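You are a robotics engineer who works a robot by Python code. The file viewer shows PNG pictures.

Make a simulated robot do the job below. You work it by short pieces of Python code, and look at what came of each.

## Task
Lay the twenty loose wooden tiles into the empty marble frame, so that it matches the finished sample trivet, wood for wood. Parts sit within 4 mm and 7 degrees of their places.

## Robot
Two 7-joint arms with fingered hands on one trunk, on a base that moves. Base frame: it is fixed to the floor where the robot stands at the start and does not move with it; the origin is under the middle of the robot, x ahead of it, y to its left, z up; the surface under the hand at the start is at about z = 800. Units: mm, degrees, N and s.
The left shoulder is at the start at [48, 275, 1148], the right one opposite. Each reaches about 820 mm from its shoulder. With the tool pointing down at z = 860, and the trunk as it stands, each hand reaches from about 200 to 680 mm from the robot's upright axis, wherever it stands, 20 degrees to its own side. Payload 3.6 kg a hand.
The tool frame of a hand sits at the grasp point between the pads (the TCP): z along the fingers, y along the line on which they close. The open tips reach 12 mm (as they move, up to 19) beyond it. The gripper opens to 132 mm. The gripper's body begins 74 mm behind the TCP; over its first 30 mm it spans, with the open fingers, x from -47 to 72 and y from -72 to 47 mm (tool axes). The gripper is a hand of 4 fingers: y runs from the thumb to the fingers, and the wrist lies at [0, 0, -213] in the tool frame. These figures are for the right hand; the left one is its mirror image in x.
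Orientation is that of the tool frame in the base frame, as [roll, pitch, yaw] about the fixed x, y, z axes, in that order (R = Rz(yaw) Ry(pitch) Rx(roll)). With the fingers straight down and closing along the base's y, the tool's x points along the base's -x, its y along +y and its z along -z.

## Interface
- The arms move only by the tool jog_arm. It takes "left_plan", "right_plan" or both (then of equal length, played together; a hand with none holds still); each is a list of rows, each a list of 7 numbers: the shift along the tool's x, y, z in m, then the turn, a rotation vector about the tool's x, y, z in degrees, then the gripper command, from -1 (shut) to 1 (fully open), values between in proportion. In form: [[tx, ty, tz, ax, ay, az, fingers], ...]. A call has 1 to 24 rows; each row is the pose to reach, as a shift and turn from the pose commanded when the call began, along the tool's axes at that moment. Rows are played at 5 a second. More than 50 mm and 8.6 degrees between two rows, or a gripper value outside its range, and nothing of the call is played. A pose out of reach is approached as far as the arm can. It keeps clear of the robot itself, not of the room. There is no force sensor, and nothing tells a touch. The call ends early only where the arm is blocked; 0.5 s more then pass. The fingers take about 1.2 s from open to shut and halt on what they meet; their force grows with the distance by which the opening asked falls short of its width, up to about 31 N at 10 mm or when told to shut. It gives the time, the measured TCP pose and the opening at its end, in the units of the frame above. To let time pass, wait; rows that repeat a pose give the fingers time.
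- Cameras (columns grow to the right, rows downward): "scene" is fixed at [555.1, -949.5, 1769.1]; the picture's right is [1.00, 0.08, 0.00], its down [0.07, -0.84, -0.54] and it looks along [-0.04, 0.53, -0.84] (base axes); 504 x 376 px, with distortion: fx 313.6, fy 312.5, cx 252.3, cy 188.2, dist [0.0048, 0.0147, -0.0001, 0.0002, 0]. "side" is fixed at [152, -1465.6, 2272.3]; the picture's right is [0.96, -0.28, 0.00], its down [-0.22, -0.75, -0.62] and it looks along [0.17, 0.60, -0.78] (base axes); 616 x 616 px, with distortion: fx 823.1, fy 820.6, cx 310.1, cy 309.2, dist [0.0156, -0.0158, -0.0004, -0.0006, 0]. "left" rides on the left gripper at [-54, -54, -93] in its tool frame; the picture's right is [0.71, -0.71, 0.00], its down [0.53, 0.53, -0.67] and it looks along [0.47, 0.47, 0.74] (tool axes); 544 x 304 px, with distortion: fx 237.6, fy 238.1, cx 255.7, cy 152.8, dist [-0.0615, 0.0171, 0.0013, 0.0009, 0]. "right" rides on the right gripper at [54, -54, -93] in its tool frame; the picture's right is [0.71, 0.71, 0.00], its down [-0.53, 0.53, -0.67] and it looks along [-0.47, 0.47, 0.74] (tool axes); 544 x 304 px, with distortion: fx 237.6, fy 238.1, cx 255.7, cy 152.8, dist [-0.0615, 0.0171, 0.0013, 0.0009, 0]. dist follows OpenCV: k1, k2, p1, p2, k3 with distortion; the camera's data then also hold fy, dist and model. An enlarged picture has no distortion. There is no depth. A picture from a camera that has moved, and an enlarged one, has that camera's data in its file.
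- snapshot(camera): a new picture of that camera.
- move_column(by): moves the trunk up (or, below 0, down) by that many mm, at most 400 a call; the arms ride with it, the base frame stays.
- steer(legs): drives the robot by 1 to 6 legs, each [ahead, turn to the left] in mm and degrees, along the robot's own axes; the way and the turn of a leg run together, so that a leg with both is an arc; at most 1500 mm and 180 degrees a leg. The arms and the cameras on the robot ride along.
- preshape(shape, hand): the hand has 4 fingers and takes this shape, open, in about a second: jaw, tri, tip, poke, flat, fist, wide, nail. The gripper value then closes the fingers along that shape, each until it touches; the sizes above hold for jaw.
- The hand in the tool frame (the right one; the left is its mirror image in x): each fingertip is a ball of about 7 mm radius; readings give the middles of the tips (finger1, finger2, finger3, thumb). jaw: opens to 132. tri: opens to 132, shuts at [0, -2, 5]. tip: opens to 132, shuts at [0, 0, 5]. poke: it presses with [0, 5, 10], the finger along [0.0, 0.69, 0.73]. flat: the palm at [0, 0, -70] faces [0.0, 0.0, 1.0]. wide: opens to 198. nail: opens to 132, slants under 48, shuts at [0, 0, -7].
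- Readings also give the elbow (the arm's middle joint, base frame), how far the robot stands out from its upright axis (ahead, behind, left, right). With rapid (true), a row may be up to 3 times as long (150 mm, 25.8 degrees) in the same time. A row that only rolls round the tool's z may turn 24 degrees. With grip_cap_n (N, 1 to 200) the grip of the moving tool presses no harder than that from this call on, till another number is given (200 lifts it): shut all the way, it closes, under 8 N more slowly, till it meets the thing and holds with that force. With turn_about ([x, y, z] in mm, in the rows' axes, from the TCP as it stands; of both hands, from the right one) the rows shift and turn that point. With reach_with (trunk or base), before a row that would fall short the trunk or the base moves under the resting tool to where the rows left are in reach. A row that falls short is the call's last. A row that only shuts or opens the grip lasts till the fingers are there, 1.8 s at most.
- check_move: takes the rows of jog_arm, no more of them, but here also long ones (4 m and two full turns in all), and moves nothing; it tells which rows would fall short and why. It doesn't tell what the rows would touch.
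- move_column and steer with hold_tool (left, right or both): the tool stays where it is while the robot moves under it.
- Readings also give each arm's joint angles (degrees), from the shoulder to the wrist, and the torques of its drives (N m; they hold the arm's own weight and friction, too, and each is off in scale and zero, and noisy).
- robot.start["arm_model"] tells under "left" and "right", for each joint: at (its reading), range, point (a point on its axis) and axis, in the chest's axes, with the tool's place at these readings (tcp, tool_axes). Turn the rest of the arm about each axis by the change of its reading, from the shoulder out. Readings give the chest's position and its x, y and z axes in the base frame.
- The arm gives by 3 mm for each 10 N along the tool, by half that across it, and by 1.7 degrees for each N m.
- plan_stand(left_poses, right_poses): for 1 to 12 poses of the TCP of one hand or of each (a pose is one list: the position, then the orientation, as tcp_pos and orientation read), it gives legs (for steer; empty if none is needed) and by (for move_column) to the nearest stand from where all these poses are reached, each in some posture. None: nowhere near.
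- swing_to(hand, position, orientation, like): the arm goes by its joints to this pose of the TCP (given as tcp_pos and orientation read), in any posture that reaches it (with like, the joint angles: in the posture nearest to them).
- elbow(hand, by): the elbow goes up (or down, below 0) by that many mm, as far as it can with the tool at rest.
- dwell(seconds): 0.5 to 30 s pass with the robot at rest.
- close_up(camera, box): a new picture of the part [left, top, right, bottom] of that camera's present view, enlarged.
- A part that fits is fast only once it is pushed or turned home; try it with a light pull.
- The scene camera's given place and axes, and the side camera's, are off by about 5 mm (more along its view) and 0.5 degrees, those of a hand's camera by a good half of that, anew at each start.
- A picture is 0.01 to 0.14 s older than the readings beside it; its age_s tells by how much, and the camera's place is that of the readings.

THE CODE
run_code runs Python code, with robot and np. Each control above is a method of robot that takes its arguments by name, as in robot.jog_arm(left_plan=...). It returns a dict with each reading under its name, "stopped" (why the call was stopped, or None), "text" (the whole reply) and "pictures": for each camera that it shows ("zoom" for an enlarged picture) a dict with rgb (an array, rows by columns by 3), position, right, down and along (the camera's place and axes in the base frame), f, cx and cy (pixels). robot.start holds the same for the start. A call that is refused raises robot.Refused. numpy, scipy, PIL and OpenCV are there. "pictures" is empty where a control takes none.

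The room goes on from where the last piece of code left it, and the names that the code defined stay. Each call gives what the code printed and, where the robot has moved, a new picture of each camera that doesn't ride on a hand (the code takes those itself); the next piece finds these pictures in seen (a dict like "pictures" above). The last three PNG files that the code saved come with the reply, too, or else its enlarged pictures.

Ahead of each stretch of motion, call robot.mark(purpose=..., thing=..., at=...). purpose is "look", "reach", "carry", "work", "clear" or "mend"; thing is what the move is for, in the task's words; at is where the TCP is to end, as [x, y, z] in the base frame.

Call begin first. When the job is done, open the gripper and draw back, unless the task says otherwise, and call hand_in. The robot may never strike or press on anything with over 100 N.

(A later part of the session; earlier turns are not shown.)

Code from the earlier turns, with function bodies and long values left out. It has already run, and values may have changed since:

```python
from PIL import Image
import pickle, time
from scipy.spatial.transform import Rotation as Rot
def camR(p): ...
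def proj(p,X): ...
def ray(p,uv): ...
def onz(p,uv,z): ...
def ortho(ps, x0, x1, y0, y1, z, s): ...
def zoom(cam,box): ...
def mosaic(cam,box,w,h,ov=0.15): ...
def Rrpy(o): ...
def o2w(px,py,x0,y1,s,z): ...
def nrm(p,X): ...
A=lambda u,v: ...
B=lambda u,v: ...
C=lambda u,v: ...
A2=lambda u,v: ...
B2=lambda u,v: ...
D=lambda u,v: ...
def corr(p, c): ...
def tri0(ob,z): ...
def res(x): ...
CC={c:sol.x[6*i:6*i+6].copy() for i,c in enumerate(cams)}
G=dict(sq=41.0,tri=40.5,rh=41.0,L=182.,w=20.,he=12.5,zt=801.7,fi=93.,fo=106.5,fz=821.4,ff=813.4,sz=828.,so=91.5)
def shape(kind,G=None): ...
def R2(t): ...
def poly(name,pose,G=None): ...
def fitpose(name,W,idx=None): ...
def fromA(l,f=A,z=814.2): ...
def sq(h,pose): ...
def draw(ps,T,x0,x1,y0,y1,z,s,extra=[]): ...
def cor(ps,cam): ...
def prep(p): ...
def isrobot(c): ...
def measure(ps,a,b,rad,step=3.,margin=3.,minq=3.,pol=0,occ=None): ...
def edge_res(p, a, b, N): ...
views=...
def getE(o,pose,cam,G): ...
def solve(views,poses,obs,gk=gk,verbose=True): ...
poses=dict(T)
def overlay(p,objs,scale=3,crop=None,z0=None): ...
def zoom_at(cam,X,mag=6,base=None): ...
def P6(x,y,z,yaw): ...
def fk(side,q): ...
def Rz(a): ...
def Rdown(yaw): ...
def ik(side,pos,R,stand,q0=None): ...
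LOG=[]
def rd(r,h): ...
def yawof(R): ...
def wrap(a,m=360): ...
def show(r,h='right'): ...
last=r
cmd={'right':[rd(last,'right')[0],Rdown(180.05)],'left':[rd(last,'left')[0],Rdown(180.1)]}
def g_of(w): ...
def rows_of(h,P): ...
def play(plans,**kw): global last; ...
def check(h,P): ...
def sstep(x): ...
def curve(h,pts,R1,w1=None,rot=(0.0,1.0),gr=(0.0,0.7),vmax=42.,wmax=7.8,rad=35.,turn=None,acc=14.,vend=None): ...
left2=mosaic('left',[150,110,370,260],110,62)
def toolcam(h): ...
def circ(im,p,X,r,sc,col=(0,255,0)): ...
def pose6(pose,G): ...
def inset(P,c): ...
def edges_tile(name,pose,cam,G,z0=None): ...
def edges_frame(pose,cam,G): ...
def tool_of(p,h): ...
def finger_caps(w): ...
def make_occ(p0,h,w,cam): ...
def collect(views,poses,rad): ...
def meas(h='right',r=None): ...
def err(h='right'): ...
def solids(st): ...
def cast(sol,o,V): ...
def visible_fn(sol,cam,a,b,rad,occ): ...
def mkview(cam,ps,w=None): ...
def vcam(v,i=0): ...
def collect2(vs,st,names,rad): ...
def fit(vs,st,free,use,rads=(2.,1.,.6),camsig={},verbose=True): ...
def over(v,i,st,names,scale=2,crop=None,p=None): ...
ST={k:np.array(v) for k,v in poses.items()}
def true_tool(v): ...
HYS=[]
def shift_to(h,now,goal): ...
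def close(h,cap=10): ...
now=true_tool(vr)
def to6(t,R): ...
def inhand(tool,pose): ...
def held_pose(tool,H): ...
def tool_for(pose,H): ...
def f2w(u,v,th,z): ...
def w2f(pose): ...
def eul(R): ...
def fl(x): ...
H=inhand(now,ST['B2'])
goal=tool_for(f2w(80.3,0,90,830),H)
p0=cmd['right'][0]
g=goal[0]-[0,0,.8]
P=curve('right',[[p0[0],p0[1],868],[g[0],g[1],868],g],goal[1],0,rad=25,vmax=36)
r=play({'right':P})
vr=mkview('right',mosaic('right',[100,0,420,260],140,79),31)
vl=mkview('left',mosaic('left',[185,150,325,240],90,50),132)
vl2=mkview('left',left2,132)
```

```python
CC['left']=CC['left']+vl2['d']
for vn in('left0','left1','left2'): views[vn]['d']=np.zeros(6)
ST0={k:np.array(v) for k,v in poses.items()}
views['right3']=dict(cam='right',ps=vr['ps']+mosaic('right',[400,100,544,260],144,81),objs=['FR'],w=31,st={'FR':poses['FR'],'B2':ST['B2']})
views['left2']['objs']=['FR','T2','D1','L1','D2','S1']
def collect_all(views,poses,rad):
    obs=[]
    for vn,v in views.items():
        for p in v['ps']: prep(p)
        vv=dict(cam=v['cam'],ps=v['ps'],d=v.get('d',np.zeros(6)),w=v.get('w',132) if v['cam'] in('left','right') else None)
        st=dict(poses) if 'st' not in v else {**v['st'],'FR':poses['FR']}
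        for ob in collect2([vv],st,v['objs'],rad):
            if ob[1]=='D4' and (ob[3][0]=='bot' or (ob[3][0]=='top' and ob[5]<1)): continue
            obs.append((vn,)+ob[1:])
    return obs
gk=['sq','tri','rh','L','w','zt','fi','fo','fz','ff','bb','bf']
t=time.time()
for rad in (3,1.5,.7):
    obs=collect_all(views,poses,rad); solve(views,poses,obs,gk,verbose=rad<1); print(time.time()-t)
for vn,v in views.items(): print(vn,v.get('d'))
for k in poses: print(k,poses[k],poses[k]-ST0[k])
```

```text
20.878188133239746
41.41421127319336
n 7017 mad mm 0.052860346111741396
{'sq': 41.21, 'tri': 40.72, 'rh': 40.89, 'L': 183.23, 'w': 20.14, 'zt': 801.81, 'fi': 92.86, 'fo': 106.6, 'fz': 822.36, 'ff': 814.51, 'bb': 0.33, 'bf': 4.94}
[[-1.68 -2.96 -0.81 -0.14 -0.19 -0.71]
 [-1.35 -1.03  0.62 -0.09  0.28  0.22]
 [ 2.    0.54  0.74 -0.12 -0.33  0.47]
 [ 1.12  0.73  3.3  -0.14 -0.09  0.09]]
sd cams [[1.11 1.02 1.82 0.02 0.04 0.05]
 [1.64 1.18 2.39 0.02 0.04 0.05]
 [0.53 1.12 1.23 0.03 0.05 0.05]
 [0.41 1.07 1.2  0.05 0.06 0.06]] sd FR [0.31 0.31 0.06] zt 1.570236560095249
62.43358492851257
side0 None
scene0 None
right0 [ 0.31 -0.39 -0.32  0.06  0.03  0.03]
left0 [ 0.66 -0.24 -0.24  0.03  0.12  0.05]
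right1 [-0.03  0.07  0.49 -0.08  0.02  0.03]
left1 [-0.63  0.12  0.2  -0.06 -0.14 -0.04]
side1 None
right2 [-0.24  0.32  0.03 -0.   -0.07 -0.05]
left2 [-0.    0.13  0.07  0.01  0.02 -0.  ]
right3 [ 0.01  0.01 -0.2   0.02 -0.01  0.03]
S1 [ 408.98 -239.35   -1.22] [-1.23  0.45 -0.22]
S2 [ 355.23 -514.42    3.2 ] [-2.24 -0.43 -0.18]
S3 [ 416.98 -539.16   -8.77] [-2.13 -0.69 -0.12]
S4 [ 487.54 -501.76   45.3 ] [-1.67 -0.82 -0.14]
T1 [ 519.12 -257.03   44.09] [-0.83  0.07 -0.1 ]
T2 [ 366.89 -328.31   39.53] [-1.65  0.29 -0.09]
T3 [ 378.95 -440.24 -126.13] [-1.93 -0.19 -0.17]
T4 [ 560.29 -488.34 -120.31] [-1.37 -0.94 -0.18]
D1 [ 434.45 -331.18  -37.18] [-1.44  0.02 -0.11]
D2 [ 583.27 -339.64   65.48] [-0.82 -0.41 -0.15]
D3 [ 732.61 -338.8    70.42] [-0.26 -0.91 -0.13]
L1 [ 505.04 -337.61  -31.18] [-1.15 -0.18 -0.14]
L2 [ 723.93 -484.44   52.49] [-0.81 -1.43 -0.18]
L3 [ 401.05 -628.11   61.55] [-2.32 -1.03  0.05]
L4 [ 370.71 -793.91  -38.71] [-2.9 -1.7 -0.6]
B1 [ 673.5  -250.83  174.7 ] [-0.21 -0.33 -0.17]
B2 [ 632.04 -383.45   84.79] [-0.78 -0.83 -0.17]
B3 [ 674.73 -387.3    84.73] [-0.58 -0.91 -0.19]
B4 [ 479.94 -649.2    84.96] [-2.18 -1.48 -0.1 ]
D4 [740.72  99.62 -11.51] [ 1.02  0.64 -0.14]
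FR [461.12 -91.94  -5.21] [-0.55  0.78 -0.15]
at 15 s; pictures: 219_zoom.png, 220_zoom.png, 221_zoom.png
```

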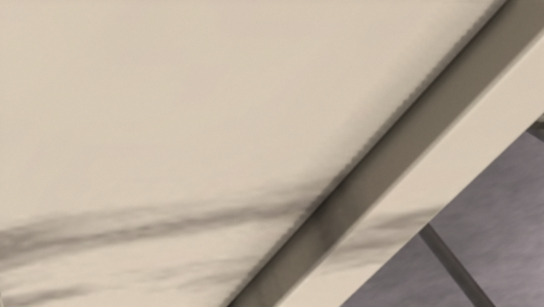

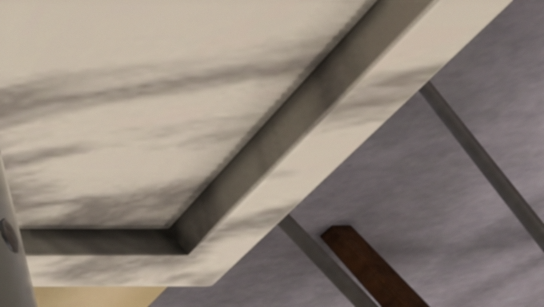

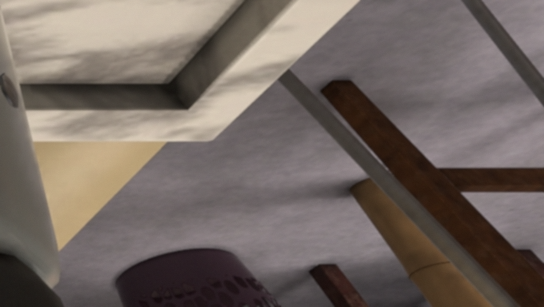

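```python
G.update(sq=41.2,tri=40.65,rh=40.87,w=20.2,L=183.4,bf=0.3,bb=0.,h=13.7,zt=802.0,fi=92.9)
hp=ST['B2']; ST={k:np.array(v) for k,v in poses.items()}
vr['ps']=views['right3']['ps']; vr['d']=views['right3']['d'].copy(); vl['d']=views['left2']['d'].copy()
ST['B2']=held_pose(true_tool(vr),H)
def hand_occ(h,v,cam):
    t,R=true_tool(v); C=finger_caps(v['w'])+[(np.array([0,0,-110.]),np.array([0,0,-250.]),52),(np.array([20,-20,-110.])*[1 if h=='right' else -1,1,1],np.array([60,-60,-103.])*[1 if h=='right' else -1,1,1],20)]
    pts=np.array([R@(a+(b-a)*s)+t for a,b,r in C for s in np.linspace(0,1,12)]); rs=np.repeat([c[2] for c in C],12); D=pts-cam; dn=np.linalg.norm(D,axis=1)
    def occ(X):
        v=X-cam; L=np.linalg.norm(v); al=D@(v/L); return bool(np.any((np.sqrt(np.maximum(dn**2-al**2,0))<rs)&(al<L+8)))
    return occ
def other(v,vh):
    """view v sees the working hand vh"""
    v['w']=None; v['occ']=hand_occ(vh['cam'],vh,vcam(v)['position']); return v
other(vl,vr)
fit([vr,vl],ST,{'B2':[2,2,1.5,2,1.5,1.5]},['FR'],rads=(2.5,1.2,.6))
now=true_tool(vr); H=inhand(now,ST['B2']); print('in frame',w2f(ST['B2']),'H',H[0],'tool',now[0],eul(now[1]))
Image.fromarray(np.vstack([over(vr,0,ST,['B2','FR'],p=zoom('right',[170,0,350,101])),over(vr,0,ST,['B2','FR'],p=zoom('right',[190,170,330,249])),over(vl,0,ST,['B2','FR'],p=zoom('left',[250,160,340,211]))])).save('a.png')
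```

```text
B2 [ 539.99 -101.47   84.37  832.24    0.05   -0.77] moved [-1.01 -1.2  -0.25  0.47  0.04 -0.87] sd [0.13 0.18 0.05 0.18 0.14 0.61]
  edges {'ri:B2': (48, 0.02), 'ri:FR': (119, 0.04), 'le:B2': (80, 0.1), 'le:FR': (395, 0.07)}
   right d [ 0.08 -0.   -0.26  0.02 -0.04  0.04]
in frame [ 79.42  -2.33  89.58 832.24   0.05  -0.77] H [-0.66  0.86 14.63] tool [ 540.05 -102.57  846.87] [ 179.96    0.04 -139.66]
at 15 s; pictures: a.png
```

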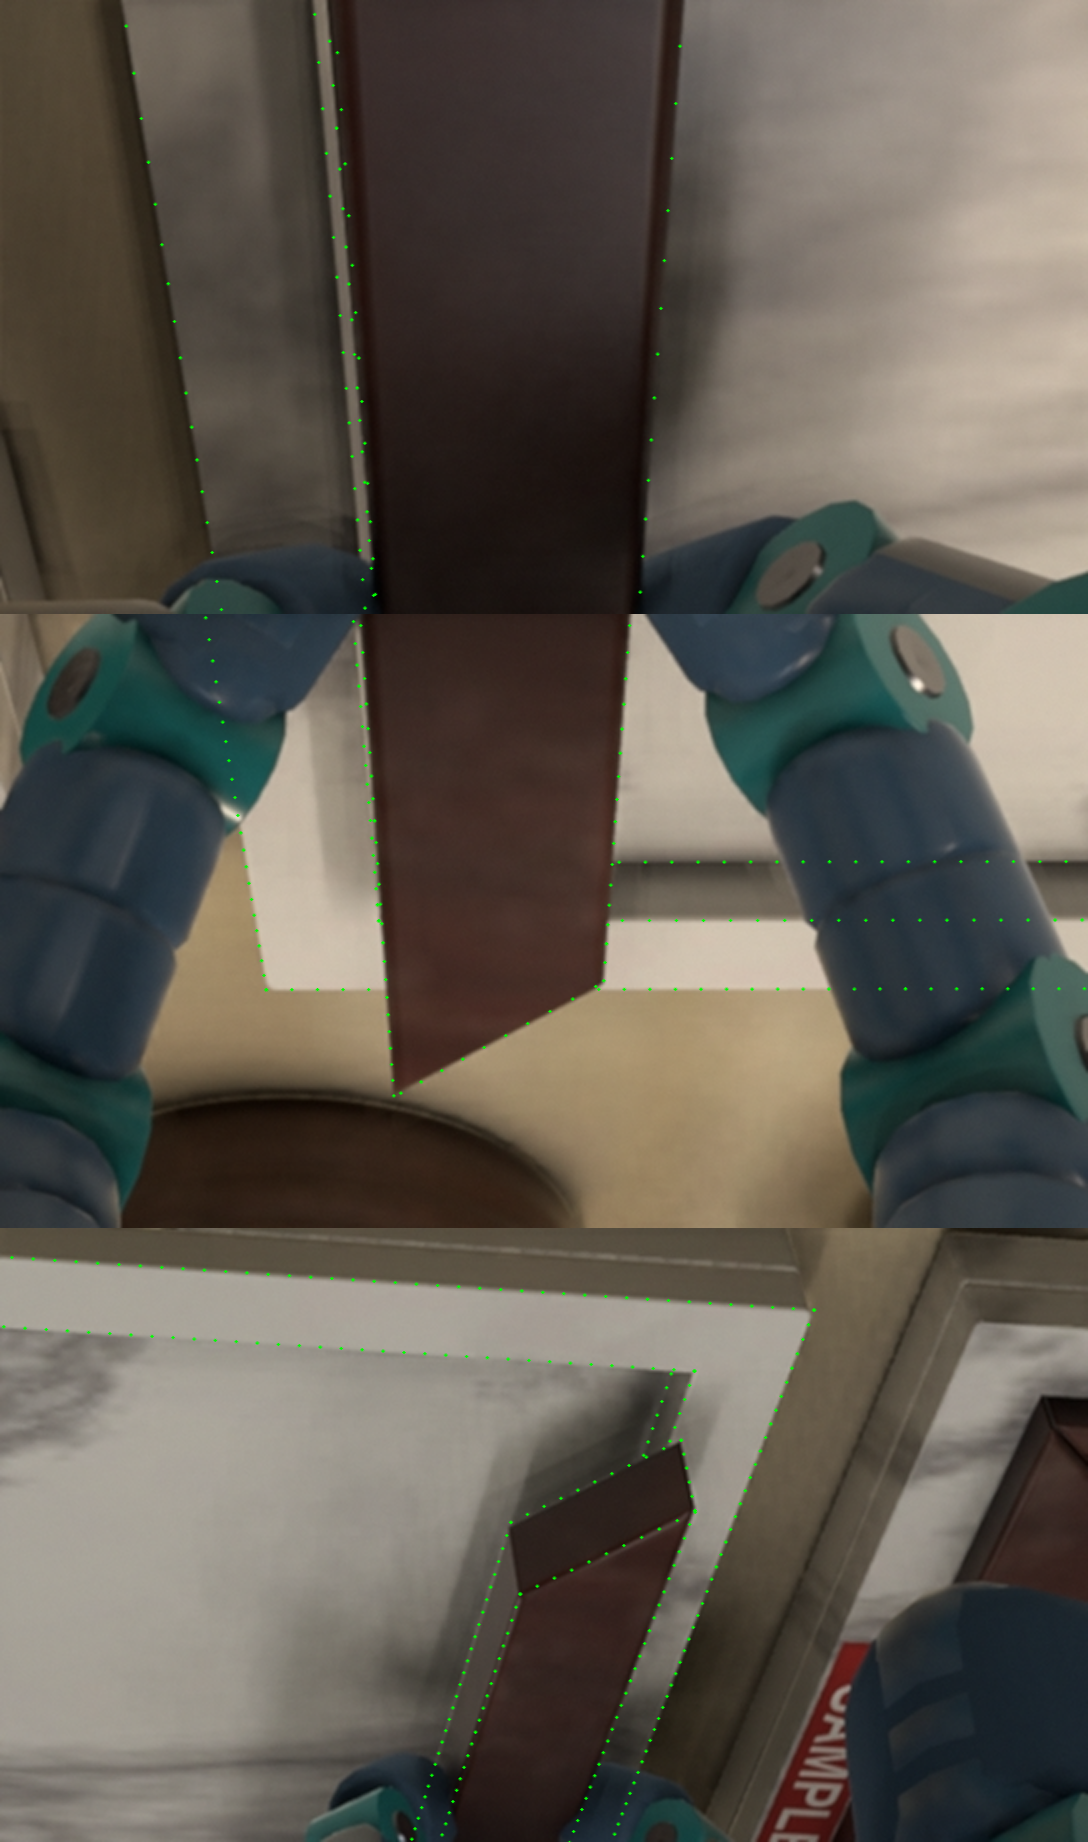

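```python
HELD={'right':'B2'}; HH={'right':H}; NOW={'right':now}; DL={'left':vl['d'].copy()}
def look(h,use,free={},box=[110,0,410,255],size=(150,85),sg=[1.2,1.2,1.,1.,.7,.7],rads=(2.,1.,.6),left=True,img=True,w=None):
    global vr,vl
    k=HELD.get(h); vr=mkview(h,mosaic(h,box,*size),w or last[h+'_gripper_width']+1); vs=[vr]; fr=dict(free)
    if k: ST[k]=held_pose(true_tool(vr),HH[h]); fr[k]=sg
    if left and h=='right':
        vl=mkview('left',mosaic('left',[188,152,322,240],90,50),132); vl['d']=DL['left'].copy(); other(vl,vr); vs.append(vl)
    fit(vs,ST,fr,use,rads=rads)
    NOW[h]=true_tool(vr); print('  tool',NOW[h][0],eul(NOW[h][1]),'err',NOW[h][0]-cmd[h][0],Rot.from_matrix(NOW[h][1]@cmd[h][1].T).as_rotvec(degrees=True))
    HYS.append((h,cmd[h][0].copy(),cmd[h][1].copy(),NOW[h][0].copy(),NOW[h][1].copy(),last[h+'_joint angles'],last[h+'_joint torques']))
    if k: HH[h]=inhand(NOW[h],ST[k]); print('  HELD',k,'in frame',w2f(ST[k]),'H',HH[h][0])
    if img:
        nm=list(fr)+list(use); ims=[over(vr,0,ST,nm,p=zoom(h,[90,0,430,230]))]
        if len(vs)>1: ims.append(over(vl,0,ST,nm,p=zoom('left',[185,152,325,240])))
        Image.fromarray(np.vstack(ims)).save('a.png')
def move_held(h,*goals,vmax=8,acc=5,level=1.):
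    """take the held tile through the given frame poses (u,v,theta,z)"""
    pts=[]
    for g_ in goals:
        p,R=shift_to(h,NOW[h],tool_for(f2w(*g_),HH[h])); pts.append(p)
    P=curve(h,pts,R,rad=2,vmax=vmax,acc=acc,rot=(0,.6 if len(goals)==1 else .4))
    r=play({h:P}); print(len(P),'rows; torques',r[h+'_joint torques'],'tips',r[h+'_fingertips']); return r
r=move_held('right',(80.7,0,90,824.3))
look('right',['FR'])
```

```text
3 rows; torques [16.0, 1.94, 4.09, 1.92, 0.0, -0.02, -0.05] tips [[20.2, -0.7, 4.0], [-0.1, 18.9, 4.6], [-20.6, 0.9, 4.1], [0.8, -20.2, 4.8]]
  B2 [542.78 -99.58  84.76 824.38  -0.31   0.22] moved [ 0.27  0.96 -0.1  -0.28 -0.27  0.34] sd [0.11 0.18 0.05 0.19 0.14 0.48]
  edges {'ri:B2': (60, 0.04), 'ri:FR': (42, 0.03), 'le:B2': (79, 0.08), 'le:FR': (390, 0.07)}
   right d [-0.21  0.13 -0.06  0.   -0.03  0.03]
  tool [ 543.02 -101.57  839.41] [ 179.61   -0.52 -139.21] err [ 0.62 -1.74  3.1 ] [-0.05 -0.03 -0.32]
  HELD B2 in frame [ 82.02  -0.19  89.98 824.38  -0.31   0.22] H [-1.25  1.56 15.03]
at 16 s; pictures: scene, side, a.png
```

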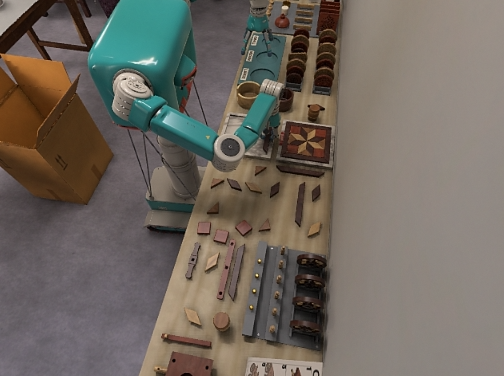

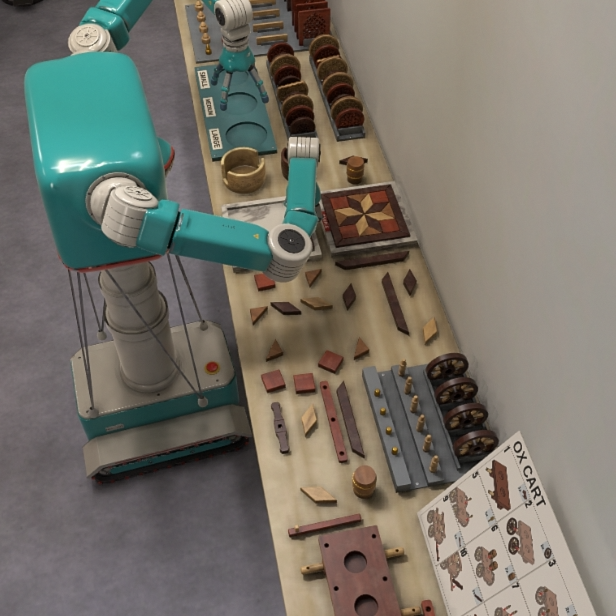

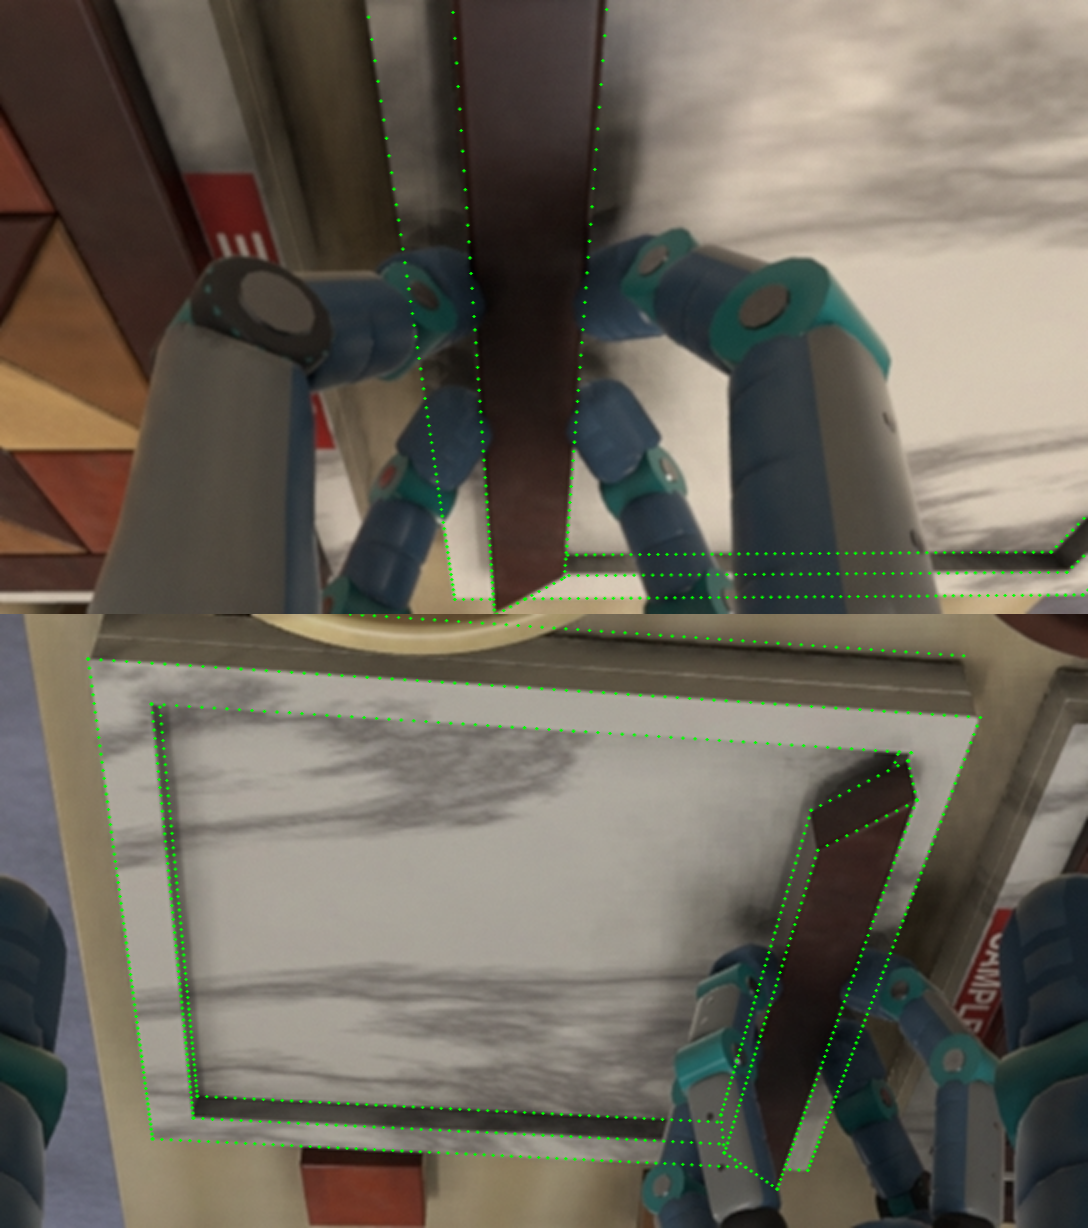

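```python
def move_held(h,*goals,vmax=8,acc=5,level=0.,rot=None):
    """take the held tile through the given frame poses (u,v,theta,z); small tilts are left as they are"""
    pts=[]; tilt=ST[HELD[h]][4:6]*(1-level)
    for g_ in goals:
        q=f2w(*g_); q[4:6]=tilt
        p,R=shift_to(h,NOW[h],tool_for(q,HH[h])); pts.append(p)
    P=curve(h,pts,R,rad=1.5,vmax=vmax,acc=acc,rot=rot or (0,.6 if len(goals)==1 else .4))
    r=play({h:P}); print(len(P),'rows; torques',r[h+'_joint torques'],'tips',r[h+'_fingertips']); return r
r=move_held('right',(81.8,0,90,820.5),(83.0,0,90,819.3),vmax=3,acc=3)
look('right',['FR'],box=[110,0,544,255],size=(165,92))
```

```text
3 rows; torques [16.01, 2.07, 3.9, 1.91, -0.11, -0.01, -0.02] tips [[20.2, -0.7, 4.0], [-0.1, 18.9, 4.6], [-20.6, 0.9, 4.1], [0.8, -20.2, 4.8]]
  B2 [542.76 -98.3   84.79 819.35  -0.29  -0.04] moved [-0.64 -0.33 -0.04  0.05 -0.01 -0.13] sd [0.12 0.21 0.05 0.19 0.14 0.54]
  edges {'ri:B2': (59, 0.03), 'ri:FR': (120, 0.03), 'le:B2': (73, 0.12), 'le:FR': (386, 0.06)}
   right d [0.54 0.05 0.2  0.02 0.02 0.07]
  tool [543.05 -99.78 834.2 ] [ 179.64   -0.47 -139.19] err [-0.35 -0.05  2.97] [-0.03 -0.09 -0.32]
  HELD B2 in frame [ 81.89   1.08  90.   819.35  -0.29  -0.04] H [-0.87  1.21 14.86]
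at 17 s; pictures: scene, side, a.png
```

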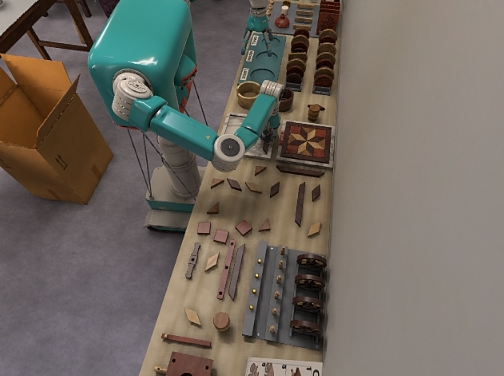

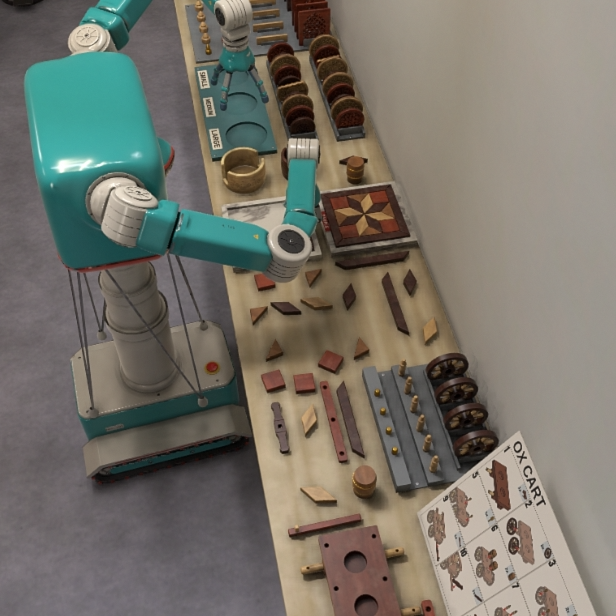

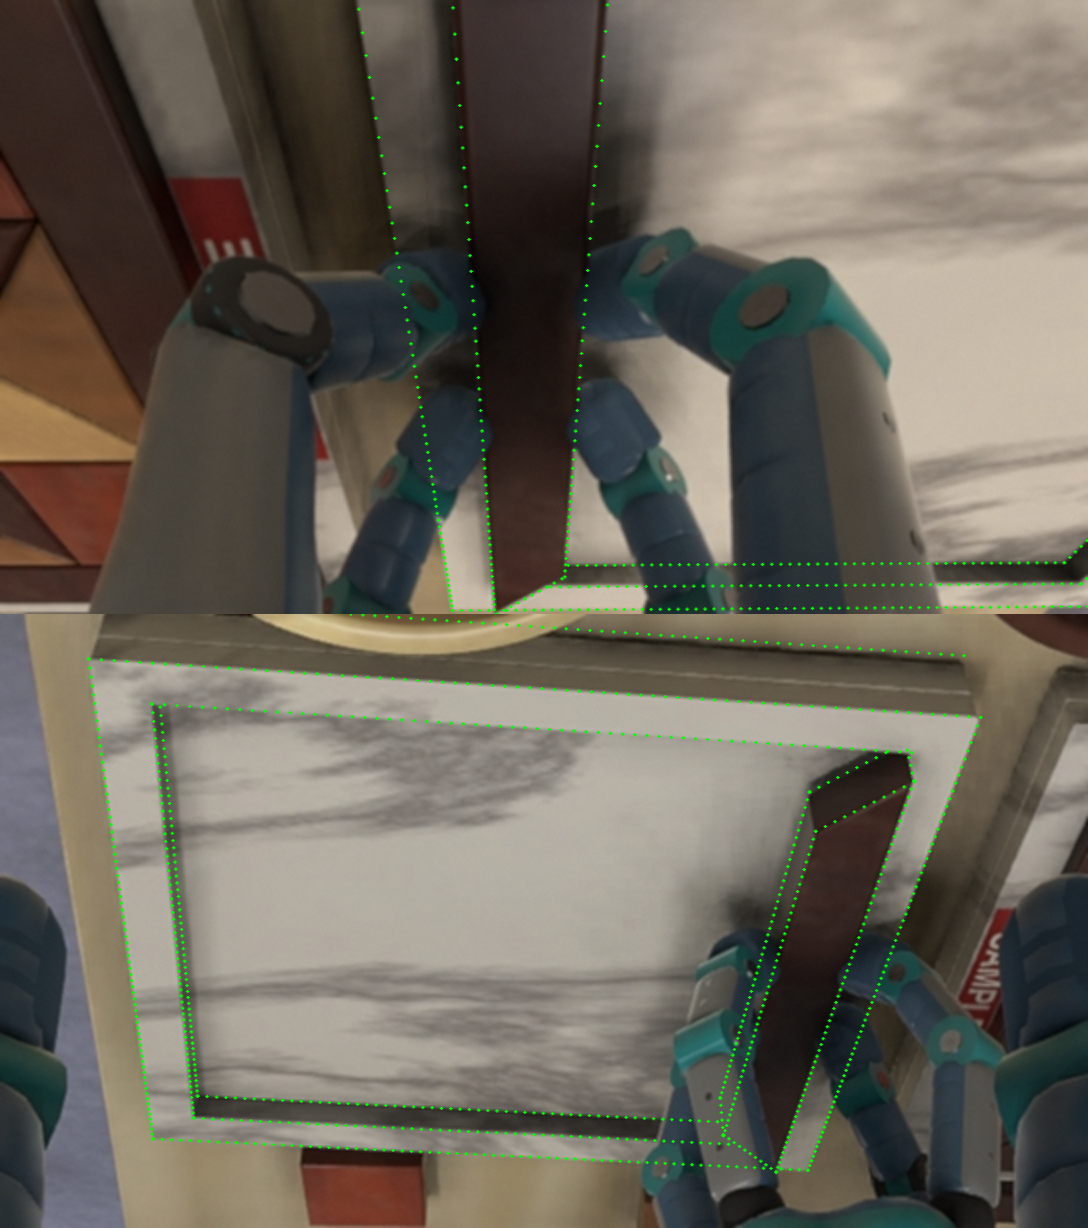

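```python
for r_ in LOG: print(r_['t'],r_['right_joint angles'],r_['right_joint torques'],r_['right_elbow'],r_['chest position'])
def jac(h,r_):
    q=np.array(r_[h+'_joint angles']); C=np.array(r_['chest axes']).T; p,R,_=fk(h,q); J=np.zeros((6,7))
    for i in range(7):
        qq=q.copy(); qq[i]+=.01; p2,R2_,_=fk(h,qq); J[:3,i]=C@(p2-p)/.01; J[3:,i]=C@Rot.from_matrix(R2_@R.T).as_rotvec(degrees=True)/.01
    return J
J=jac('right',last); print(J)
print('dq for 1mm x,y,-z'); print(np.linalg.pinv(J)[:,:3].T*np.array([[1],[1],[-1]])*10)
print('null',np.linalg.svd(J)[2][-1])
```

```text
1.6 [48.5, 90.7, -17.1, 128.4, -68.3, 107.0, 145.5] [7.95, 5.74, 3.49, -1.62, 0.03, -0.03, -0.04] [232.8, -577.1, 1172.8] [104.7, 0.2, 1122.7]
6.6 [60.2, 59.1, -51.5, 78.1, -100.9, 91.8, 78.1] [15.9, 5.64, 4.15, 1.37, 0.04, 0.05, -0.03] [364.7, -493.1, 1075.7] [105.1, 0.2, 1122.9]
7.9 [57.3, 56.7, -52.9, 76.0, -103.3, 87.2, 77.4] [7.98, 2.66, 0.63, 0.03, 0.03, -0.27, -0.05] [361.3, -489.1, 1057.2] [105.3, 0.6, 1123.4]
9.6 [55.3, 61.5, -51.6, 79.8, -101.6, 87.3, 76.5] [14.1, 6.23, 4.13, 1.5, -0.01, -0.09, -0.02] [344.2, -506.8, 1067.3] [105.8, 0.8, 1122.6]
10.7 [53.8, 61.0, -52.2, 78.8, -102.4, 85.3, 75.6] [14.22, 5.66, 4.02, 1.16, 0.0, -0.06, -0.05] [341.8, -508.1, 1060.0] [105.8, 0.7, 1122.6]
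11.8 [53.8, 61.0, -52.2, 78.8, -102.4, 85.3, 75.7] [14.47, 5.7, 4.17, 1.13, 0.0, -0.01, -0.02] [341.8, -508.1, 1060.0] [105.9, 0.7, 1122.6]
15.1 [66.1, 32.8, -60.3, 97.8, -108.3, 97.0, 122.4] [15.74, 2.75, 4.32, 2.35, 0.03, 0.02, -0.04] [428.7, -368.0, 1036.5] [105.8, 0.7, 1122.6]
16.2 [65.9, 31.9, -60.9, 95.8, -108.5, 96.3, 120.8] [16.0, 1.94, 4.09, 1.92, 0.0, -0.02, -0.05] [425.5, -365.7, 1033.4] [105.8, 0.7, 1122.6]
17.3 [65.6, 31.6, -61.3, 95.5, -109.0, 95.8, 120.7] [16.01, 2.07, 3.9, 1.91, -0.11, -0.01, -0.02] [425.9, -365.9, 1028.3] [105.7, 0.7, 1122.6]
[[ 4.22  4.08  2.93 -3.67 -3.51 -1.17 -0.  ]
 [ 2.2  -8.25  2.17  2.86  1.17 -3.53 -0.  ]
 [ 6.97  0.47  5.2   1.72  0.04  0.01  0.  ]
 [ 0.01 -0.45  0.87  0.29  0.31 -0.95 -0.01]
 [-0.96 -0.27 -0.36 -0.19  0.94  0.32  0.  ]
 [ 0.3  -0.85 -0.34  0.94  0.1   0.01 -1.  ]]
dq for 1mm x,y,-z
[[ 0.6  -0.5   0.07 -2.52  0.11 -0.4  -1.77]
 [ 0.6  -1.57 -0.29 -1.12 -0.21  0.07  0.55]
 [-0.77 -0.3  -0.67 -0.57 -0.91 -0.95 -0.38]]
null [ 0.41  0.23 -0.58  0.01  0.43 -0.49  0.17]
at 17 s; pictures: none, as the robot has not moved
```

```python
r=move_held('right',(83.7,0.6,90,818.6),vmax=1.0,acc=2)
look('right',['FR'],box=[110,0,544,255],size=(165,92))
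```

```text
3 rows; torques [15.22, 3.05, 3.69, 0.63, -0.85, -0.28, -0.04] tips [[20.5, -0.2, 4.8], [-0.1, 18.9, 4.6], [-20.6, 0.9, 4.1], [0.8, -20.2, 4.8]]
  B2 [543.82 -98.63  84.83 818.98  -0.25  -0.26] moved [ 0.11 -0.75 -0.08  1.04 -0.02 -0.33] sd [0.12 0.2  0.05 0.18 0.14 0.53]
  edges {'ri:B2': (61, 0.05), 'ri:FR': (122, 0.04), 'le:B2': (77, 0.11), 'le:FR': (385, 0.06)}
   right d [-0.23  0.35 -0.75 -0.01 -0.01 -0.03]
  tool [544.27 -99.61 833.59] [ 179.52   -0.49 -139.06] err [-0.89  0.76  3.1 ] [ 0.05 -0.   -0.18]
  HELD B2 in frame [ 82.97   0.85  90.04 818.98  -0.25  -0.26] H [-0.43  0.91 14.62]
at 18 s; pictures: scene, side, a.png
```

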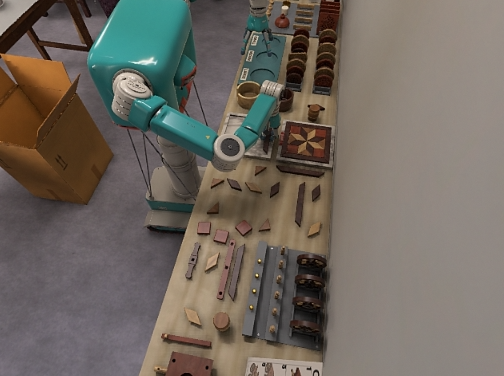

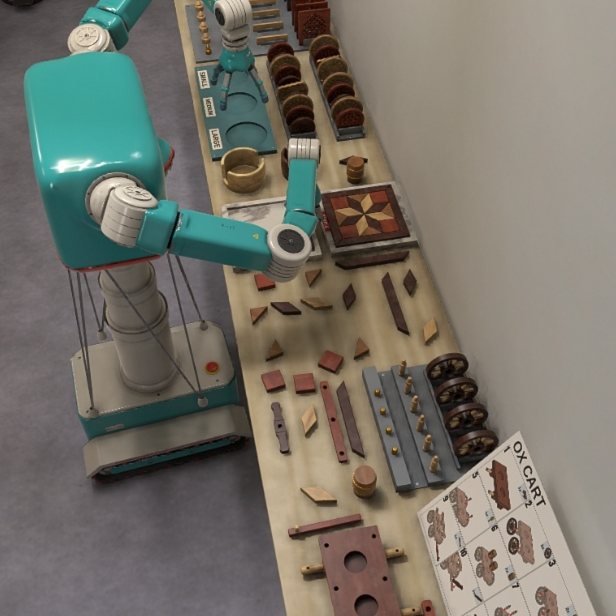

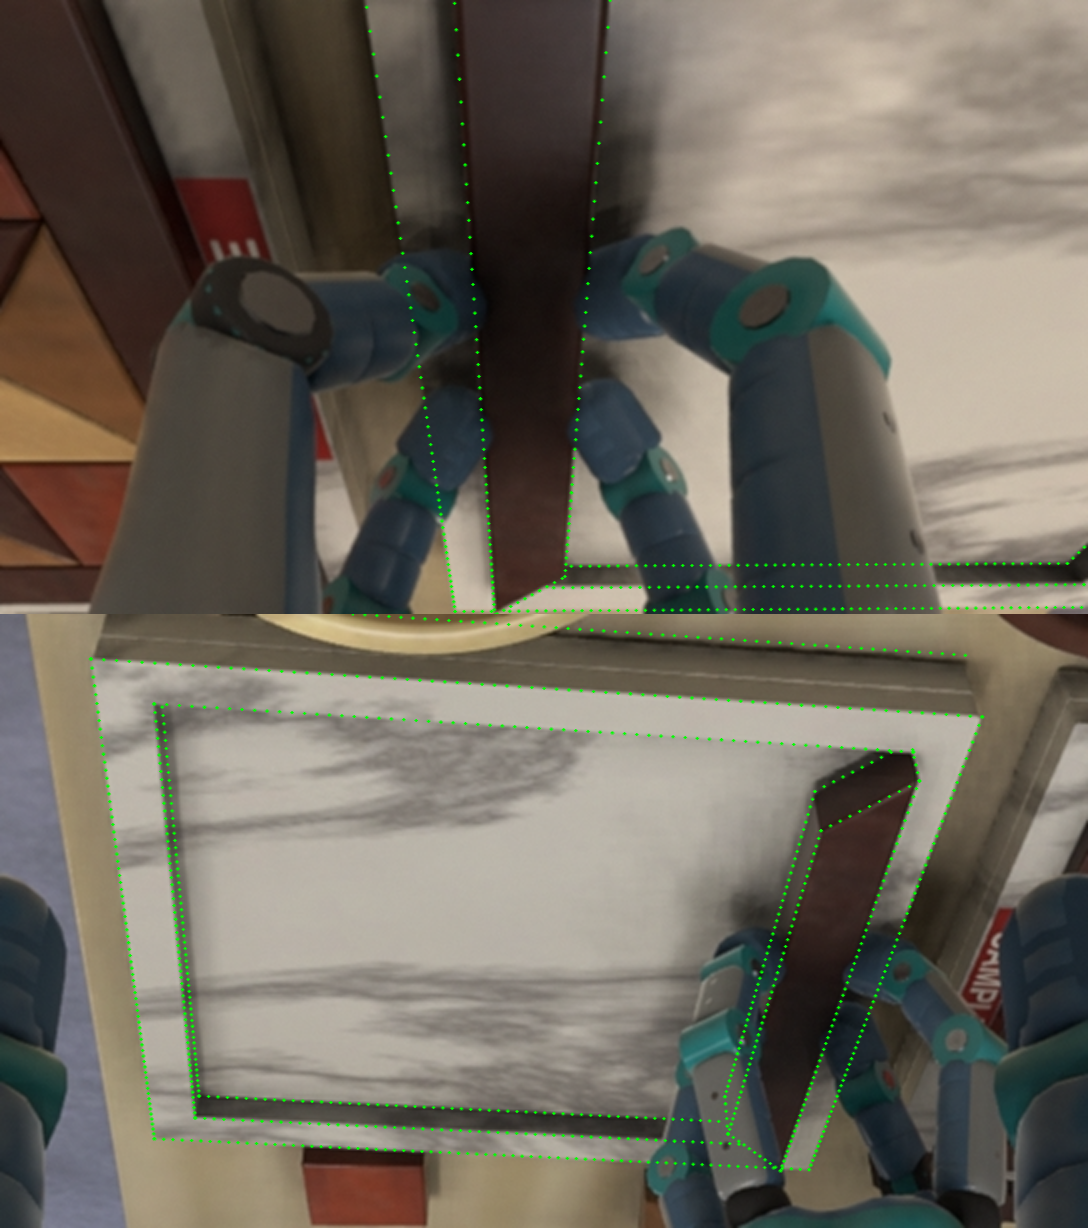

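```python
OPEN={'B':44.,'S':53.,'T':41.,'D':45.,'L':45.}
def release(h,dw=10.):
    k=HELD[h]; p,R=cmd[h]
    robot.mark(purpose='clear',thing=NAME(k),at=fl(NOW[h][0]+[0,0,30]))
    r=play({h:[(p,R,last[h+'_gripper_width']+dw+3)]})
    q=ST[k].copy(); q[3:]=[G['ff'],0,0]; ST[k]=q; HELD[h]=None; PLACED.append(k); return r
PLACED=[]
def NAME(k): return {'B':'dark border strip','S':'red square tile','T':'brown triangle tile','D':'dark rhombus tile','L':'light rhombus tile'}[k[0]]
GZ=17.0
def grasp_pose(k,yaw):
    t,R=pose6(ST[k],G); off=np.zeros(3)
    if k[0]=='T': off=R@[0,-1.0,0]
    return np.r_[(t+off)[:2],G['zt']+GZ],Rdown(yaw)
def near_yaw(k,want):
    base=ST[k][2]+(0 if k[0]=='S' else 45); return want+wrap(base-want,90)
YAW={'right':219.7,'left':315.}
def cyaw(h): return YAW[h]+wrap(yawof(cmd[h][1])-YAW[h])
def reach(h,k,yaw,zc=875,via=[],hov=16.,off=(0,0,0),w=None,R=None,rot=(.1,.85)):
    g,R_=grasp_pose(k,yaw); R=R_ if R is None else R; g=g+off; p0=cmd[h][0]
    robot.mark(purpose='reach',thing=NAME(k),at=fl(g))
    t=g+[0,0,hov]-BIAS[h]; y0=cyaw(h)
    P=curve(h,[[p0[0],p0[1],max(zc,p0[2]+1)]]+via+[[t[0],t[1],zc],t],R,w or OPEN[k[0]],rad=30,turn=yaw-y0,rot=rot,gr=(.15,.6),vend=5)
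    r=play({h:P}); YAW[h]=yaw; print(len(P),'rows'); show(r,h); return r
BIAS={'right':np.array([-.5,-1.,1.6]),'left':np.array([-.5,0,1.5])}
def check_placed(names,use=['FR'],extra=[],rads=(2,1,.6),sg=[1.5,1.5,2,.3,.3,.3],img='b.png',cams_=('left','side')):
    global vl,vsd
    vs=list(extra)
    if 'left' in cams_:
        vl=mkview('left',mosaic('left',[188,152,322,240],90,50),132); vl['d']=DL['left'].copy(); vl['w']=None; vs.append(vl)
    if 'side' in cams_:
        vsd=mkview('side',[zoom('side',[218,180,324,286])]); vs.append(vsd)
    fit(vs,ST,{k:sg for k in names},use,rads=rads)
    for k in names: print('  PLACED',k,w2f(ST[k]))
    ims=[]
    if 'left' in cams_: ims.append(over(vl,0,ST,list(names),p=zoom('left',[190,155,320,238])))
    if 'side' in cams_: ims.append(over(vsd,0,ST,list(names))[100:1000,72:1160])
    Image.fromarray(np.vstack(ims)).save(img)
def look_tile(h,k,use=[],box=[130,20,390,200]):
    global vr
    vr=mkview(h,mosaic(h,box,145,82),last[h+'_gripper_width']); ST[k]=np.array(ST[k][:3])
    fit([vr],ST,{k:[.6,.6,.8]},use,rads=(2.5,1.2,.6)); NOW[h]=true_tool(vr)
    print('  tool',NOW[h][0],eul(NOW[h][1]),'err',NOW[h][0]-cmd[h][0])
    Image.fromarray(over(vr,0,ST,[k]+use,p=zoom(h,[90,0,430,230]))).save('a.png')
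release('right')
reach('right','B3',near_yaw('B3',220))
look_tile('right','B3',['D3'],box=[130,0,390,240])
check_placed(['B2'],cams_=('left',))
```

```text
14 rows
t 23.1 stop None right tcp [675.3, -387.0, 834.8] [179.9, -0.2, -140.2] w 43.2 q [64.2, 50.6, -55.4, 59.9, -102.7, 87.6, 69.6]
   tips [[29.0, 0.2, 4.4], [-0.6, 28.0, 5.5], [-28.2, 0.4, 5.9], [-0.3, -27.9, 5.3]] base [95.4, -6.1, 0.1] chest [105.1, -1.2, 1123.5]
  B3 [ 675.   -387.32   84.72] moved [ 0.27 -0.02 -0.02] sd [0.16 0.35 0.09]
  edges {'ri:B3': (73, 0.1), 'ri:D3': (30, 0.08)}
   right d [ 0.74  0.73 -0.72 -0.03  0.08  0.  ]
  tool [ 675.16 -386.34  836.08] [ 179.84   -0.21 -140.17] err [-0.07 -0.04  2.68]
  B2 [543.07 -98.66  84.59 814.5   -0.    -0.22] moved [-0.75 -0.03 -0.24 -0.02 -0.   -0.22] sd [0.1  0.43 0.05 0.28 0.11 0.27]
  edges {'le:B2': (135, 0.06), 'le:FR': (428, 0.06)}
  PLACED B2 [ 82.23   0.75  89.8  814.5   -0.    -0.22]
at 23 s; pictures: scene, side, a.png, b.png
```

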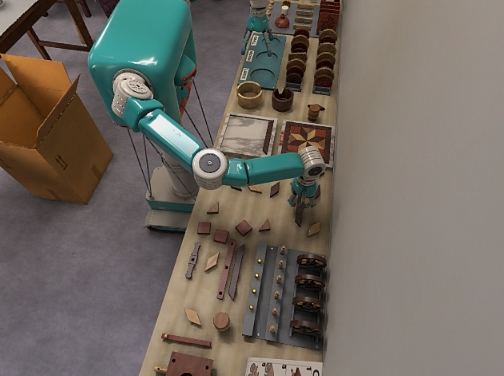

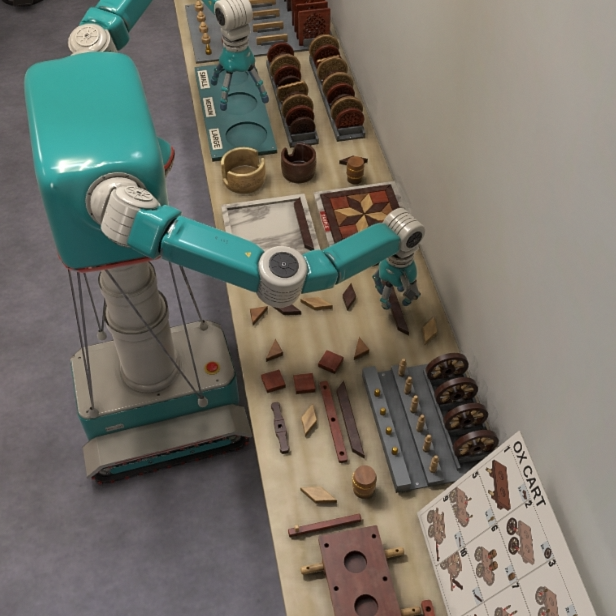

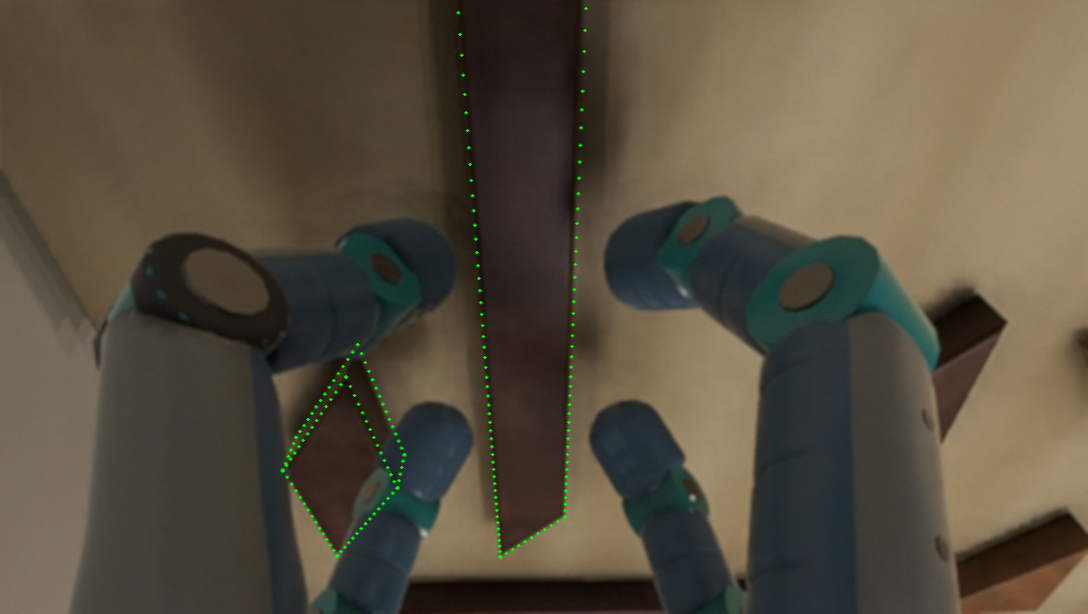

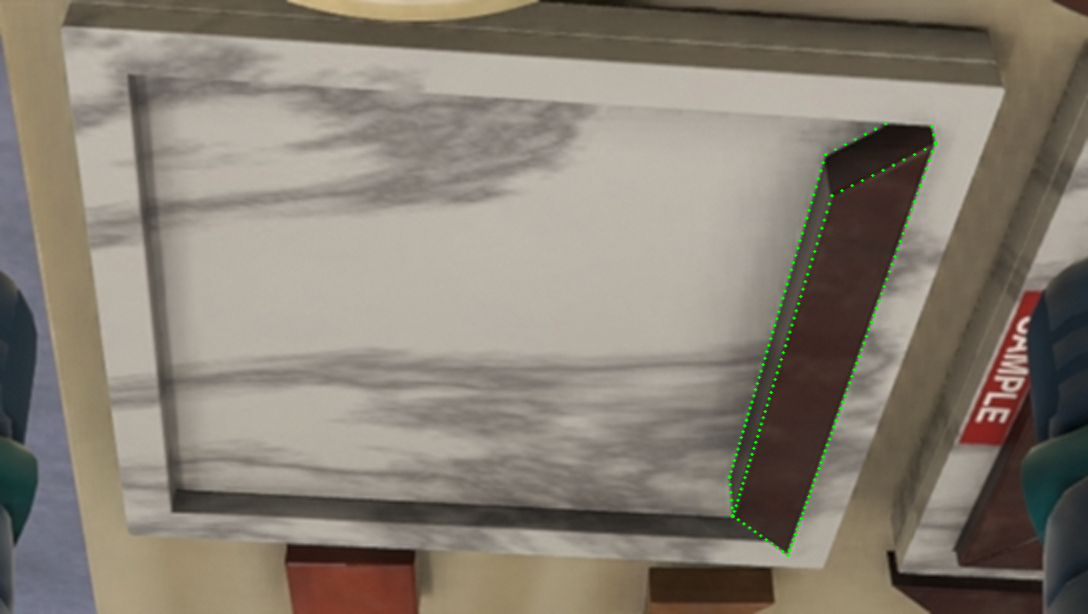

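```python
BIAS['right']=np.array([-.2,-.6,2.6])
def grab(h,k,off=(0,0,0),cap=10,R=None,via=None,use=[]):
    global vr
    g,R_=grasp_pose(k,near_yaw(k,YAW[h])); R=R_ if R is None else R
    Rg=Rz(wrap(yawof(R)-yawof(NOW[h][1])))@NOW[h][1]
    p,Rc=shift_to(h,NOW[h],(g+off,Rg))
    pts=[p] if via is None else [p+v for v in via]+[p]
    P=curve(h,pts,Rc,vmax=9,acc=6,vend=3,rad=2); r=play({h:P})
    t=meas(h)[0]; dz=t[2]-(g+off)[2]; print(len(P),'rows; at grasp',t-g-off)
    if abs(dz+0.8)>2.2: raise RuntimeError('height off')
    close(h,cap)
    vr=mkview(h,mosaic(h,[130,0,390,240] if k[0]=='B' else [170,40,345,190],145,82),last[h+'_gripper_width']+1)
    ST[k]=np.r_[ST[k][:3],G['zt'],0,0]
    fit([vr],ST,{k:[1,1,2,.1,.2,.2]},use,rads=(2,1,.6)); NOW[h]=true_tool(vr); HELD[h]=k; HH[h]=inhand(NOW[h],ST[k]); print('  H',HH[h][0],'tool',NOW[h][0])
    Image.fromarray(over(vr,0,ST,[k],p=zoom(h,[130,30,390,190]))).save('b.png')
def carry(h,goal,zc=872,via=[],rot=(.15,.85),sym=360,turn=None,vmax=38):
    k=HELD[h]; q=f2w(*goal); d=wrap(q[2]-ST[k][2],sym) if turn is None else turn+wrap(q[2]-ST[k][2]-turn,sym)
    g,R=tool_for(np.r_[q[:2],ST[k][2]+d,q[3:]],HH[h]); p0=cmd[h][0]
    robot.mark(purpose='carry',thing=NAME(k)+', into the marble frame',at=fl(g-[0,0,7]))
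    t=g-BIAS[h]; y0=cyaw(h); tn=d+wrap(yawof(R)-y0-d)
    P=curve(h,[[p0[0],p0[1],zc]]+via+[[t[0],t[1],zc],t],R,0,rad=25,turn=tn,rot=rot,vmax=vmax,vend=3)
    r=play({h:P}); YAW[h]=y0+tn; print(len(P),'rows, yaw',YAW[h]); show(r,h); return r
grab('right','B3',use=['D3'])
carry('right',(-0.4,81.6,180,831.0))
look('right',['FR','B2'],box=[0,0,544,255],size=(165,92),rads=(3,1.5,.6))
```

```text
4 rows; at grasp [ 1.4  -0.21 -0.51]
t 25.6 stop None right tcp [675.3, -387.2, 818.6] [179.9, -0.2, -140.2] w 29.4 q [63.1, 49.6, -55.8, 58.5, -103.3, 85.8, 68.8]
   tips [[20.0, 0.0, 5.1], [0.0, 20.4, 4.9], [-20.4, -0.4, 5.0], [0.1, -20.2, 5.0]] base [95.4, -6.1, 0.1] chest [105.2, -1.2, 1123.5]
  B3 [ 675.46 -387.72   84.73  801.97    0.11   -0.  ] moved [ 0.45 -0.4   0.02 -0.03  0.11 -0.  ] sd [0.22 0.58 0.09 0.1  0.18 0.2 ]
  edges {'ri:B3': (57, 0.05), 'ri:D3': (20, 0.15)}
   right d [ 0.81  0.11 -0.14  0.02  0.07  0.01]
  H [-0.68  1.34 16.82] tool [ 675.86 -389.17  818.79]
22 rows, yaw 309.8437015619096
t 30.5 stop None right tcp [470.1, -9.1, 846.5] [179.9, -0.3, -50.3] w 29.4 q [73.4, 21.1, -68.9, 100.7, -106.3, 95.1, 51.0]
   tips [[20.0, 0.0, 5.1], [0.0, 20.4, 4.9], [-20.4, -0.4, 5.0], [0.1, -20.2, 5.0]] base [95.4, -6.1, 0.1] chest [105.5, -0.1, 1121.0]
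  B3 [470.19  -8.93 174.74 831.65   0.02   0.2 ] moved [0.53 0.67 0.02 0.96 0.11 0.08] sd [0.08 0.11 0.06 0.09 0.41 0.09]
  edges {'ri:B3': (58, 0.02), 'ri:FR': (118, 0.04), 'le:B3': (95, 0.08), 'le:FR': (313, 0.1), 'le:B2': (58, 0.06)}
   right d [-0.25  0.42  0.48 -0.06 -0.1  -0.02]
  tool [470.44  -8.65 847.51] [179.83  -0.18 -50.27] err [0.69 0.98 2.29] [ 0.    0.17 -0.12]
  HELD B3 in frame [  1.5   83.5  179.95 831.65   0.02   0.2 ] H [ 0.01  0.32 15.86]
at 30 s; pictures: scene, side, b.png, a.png
```

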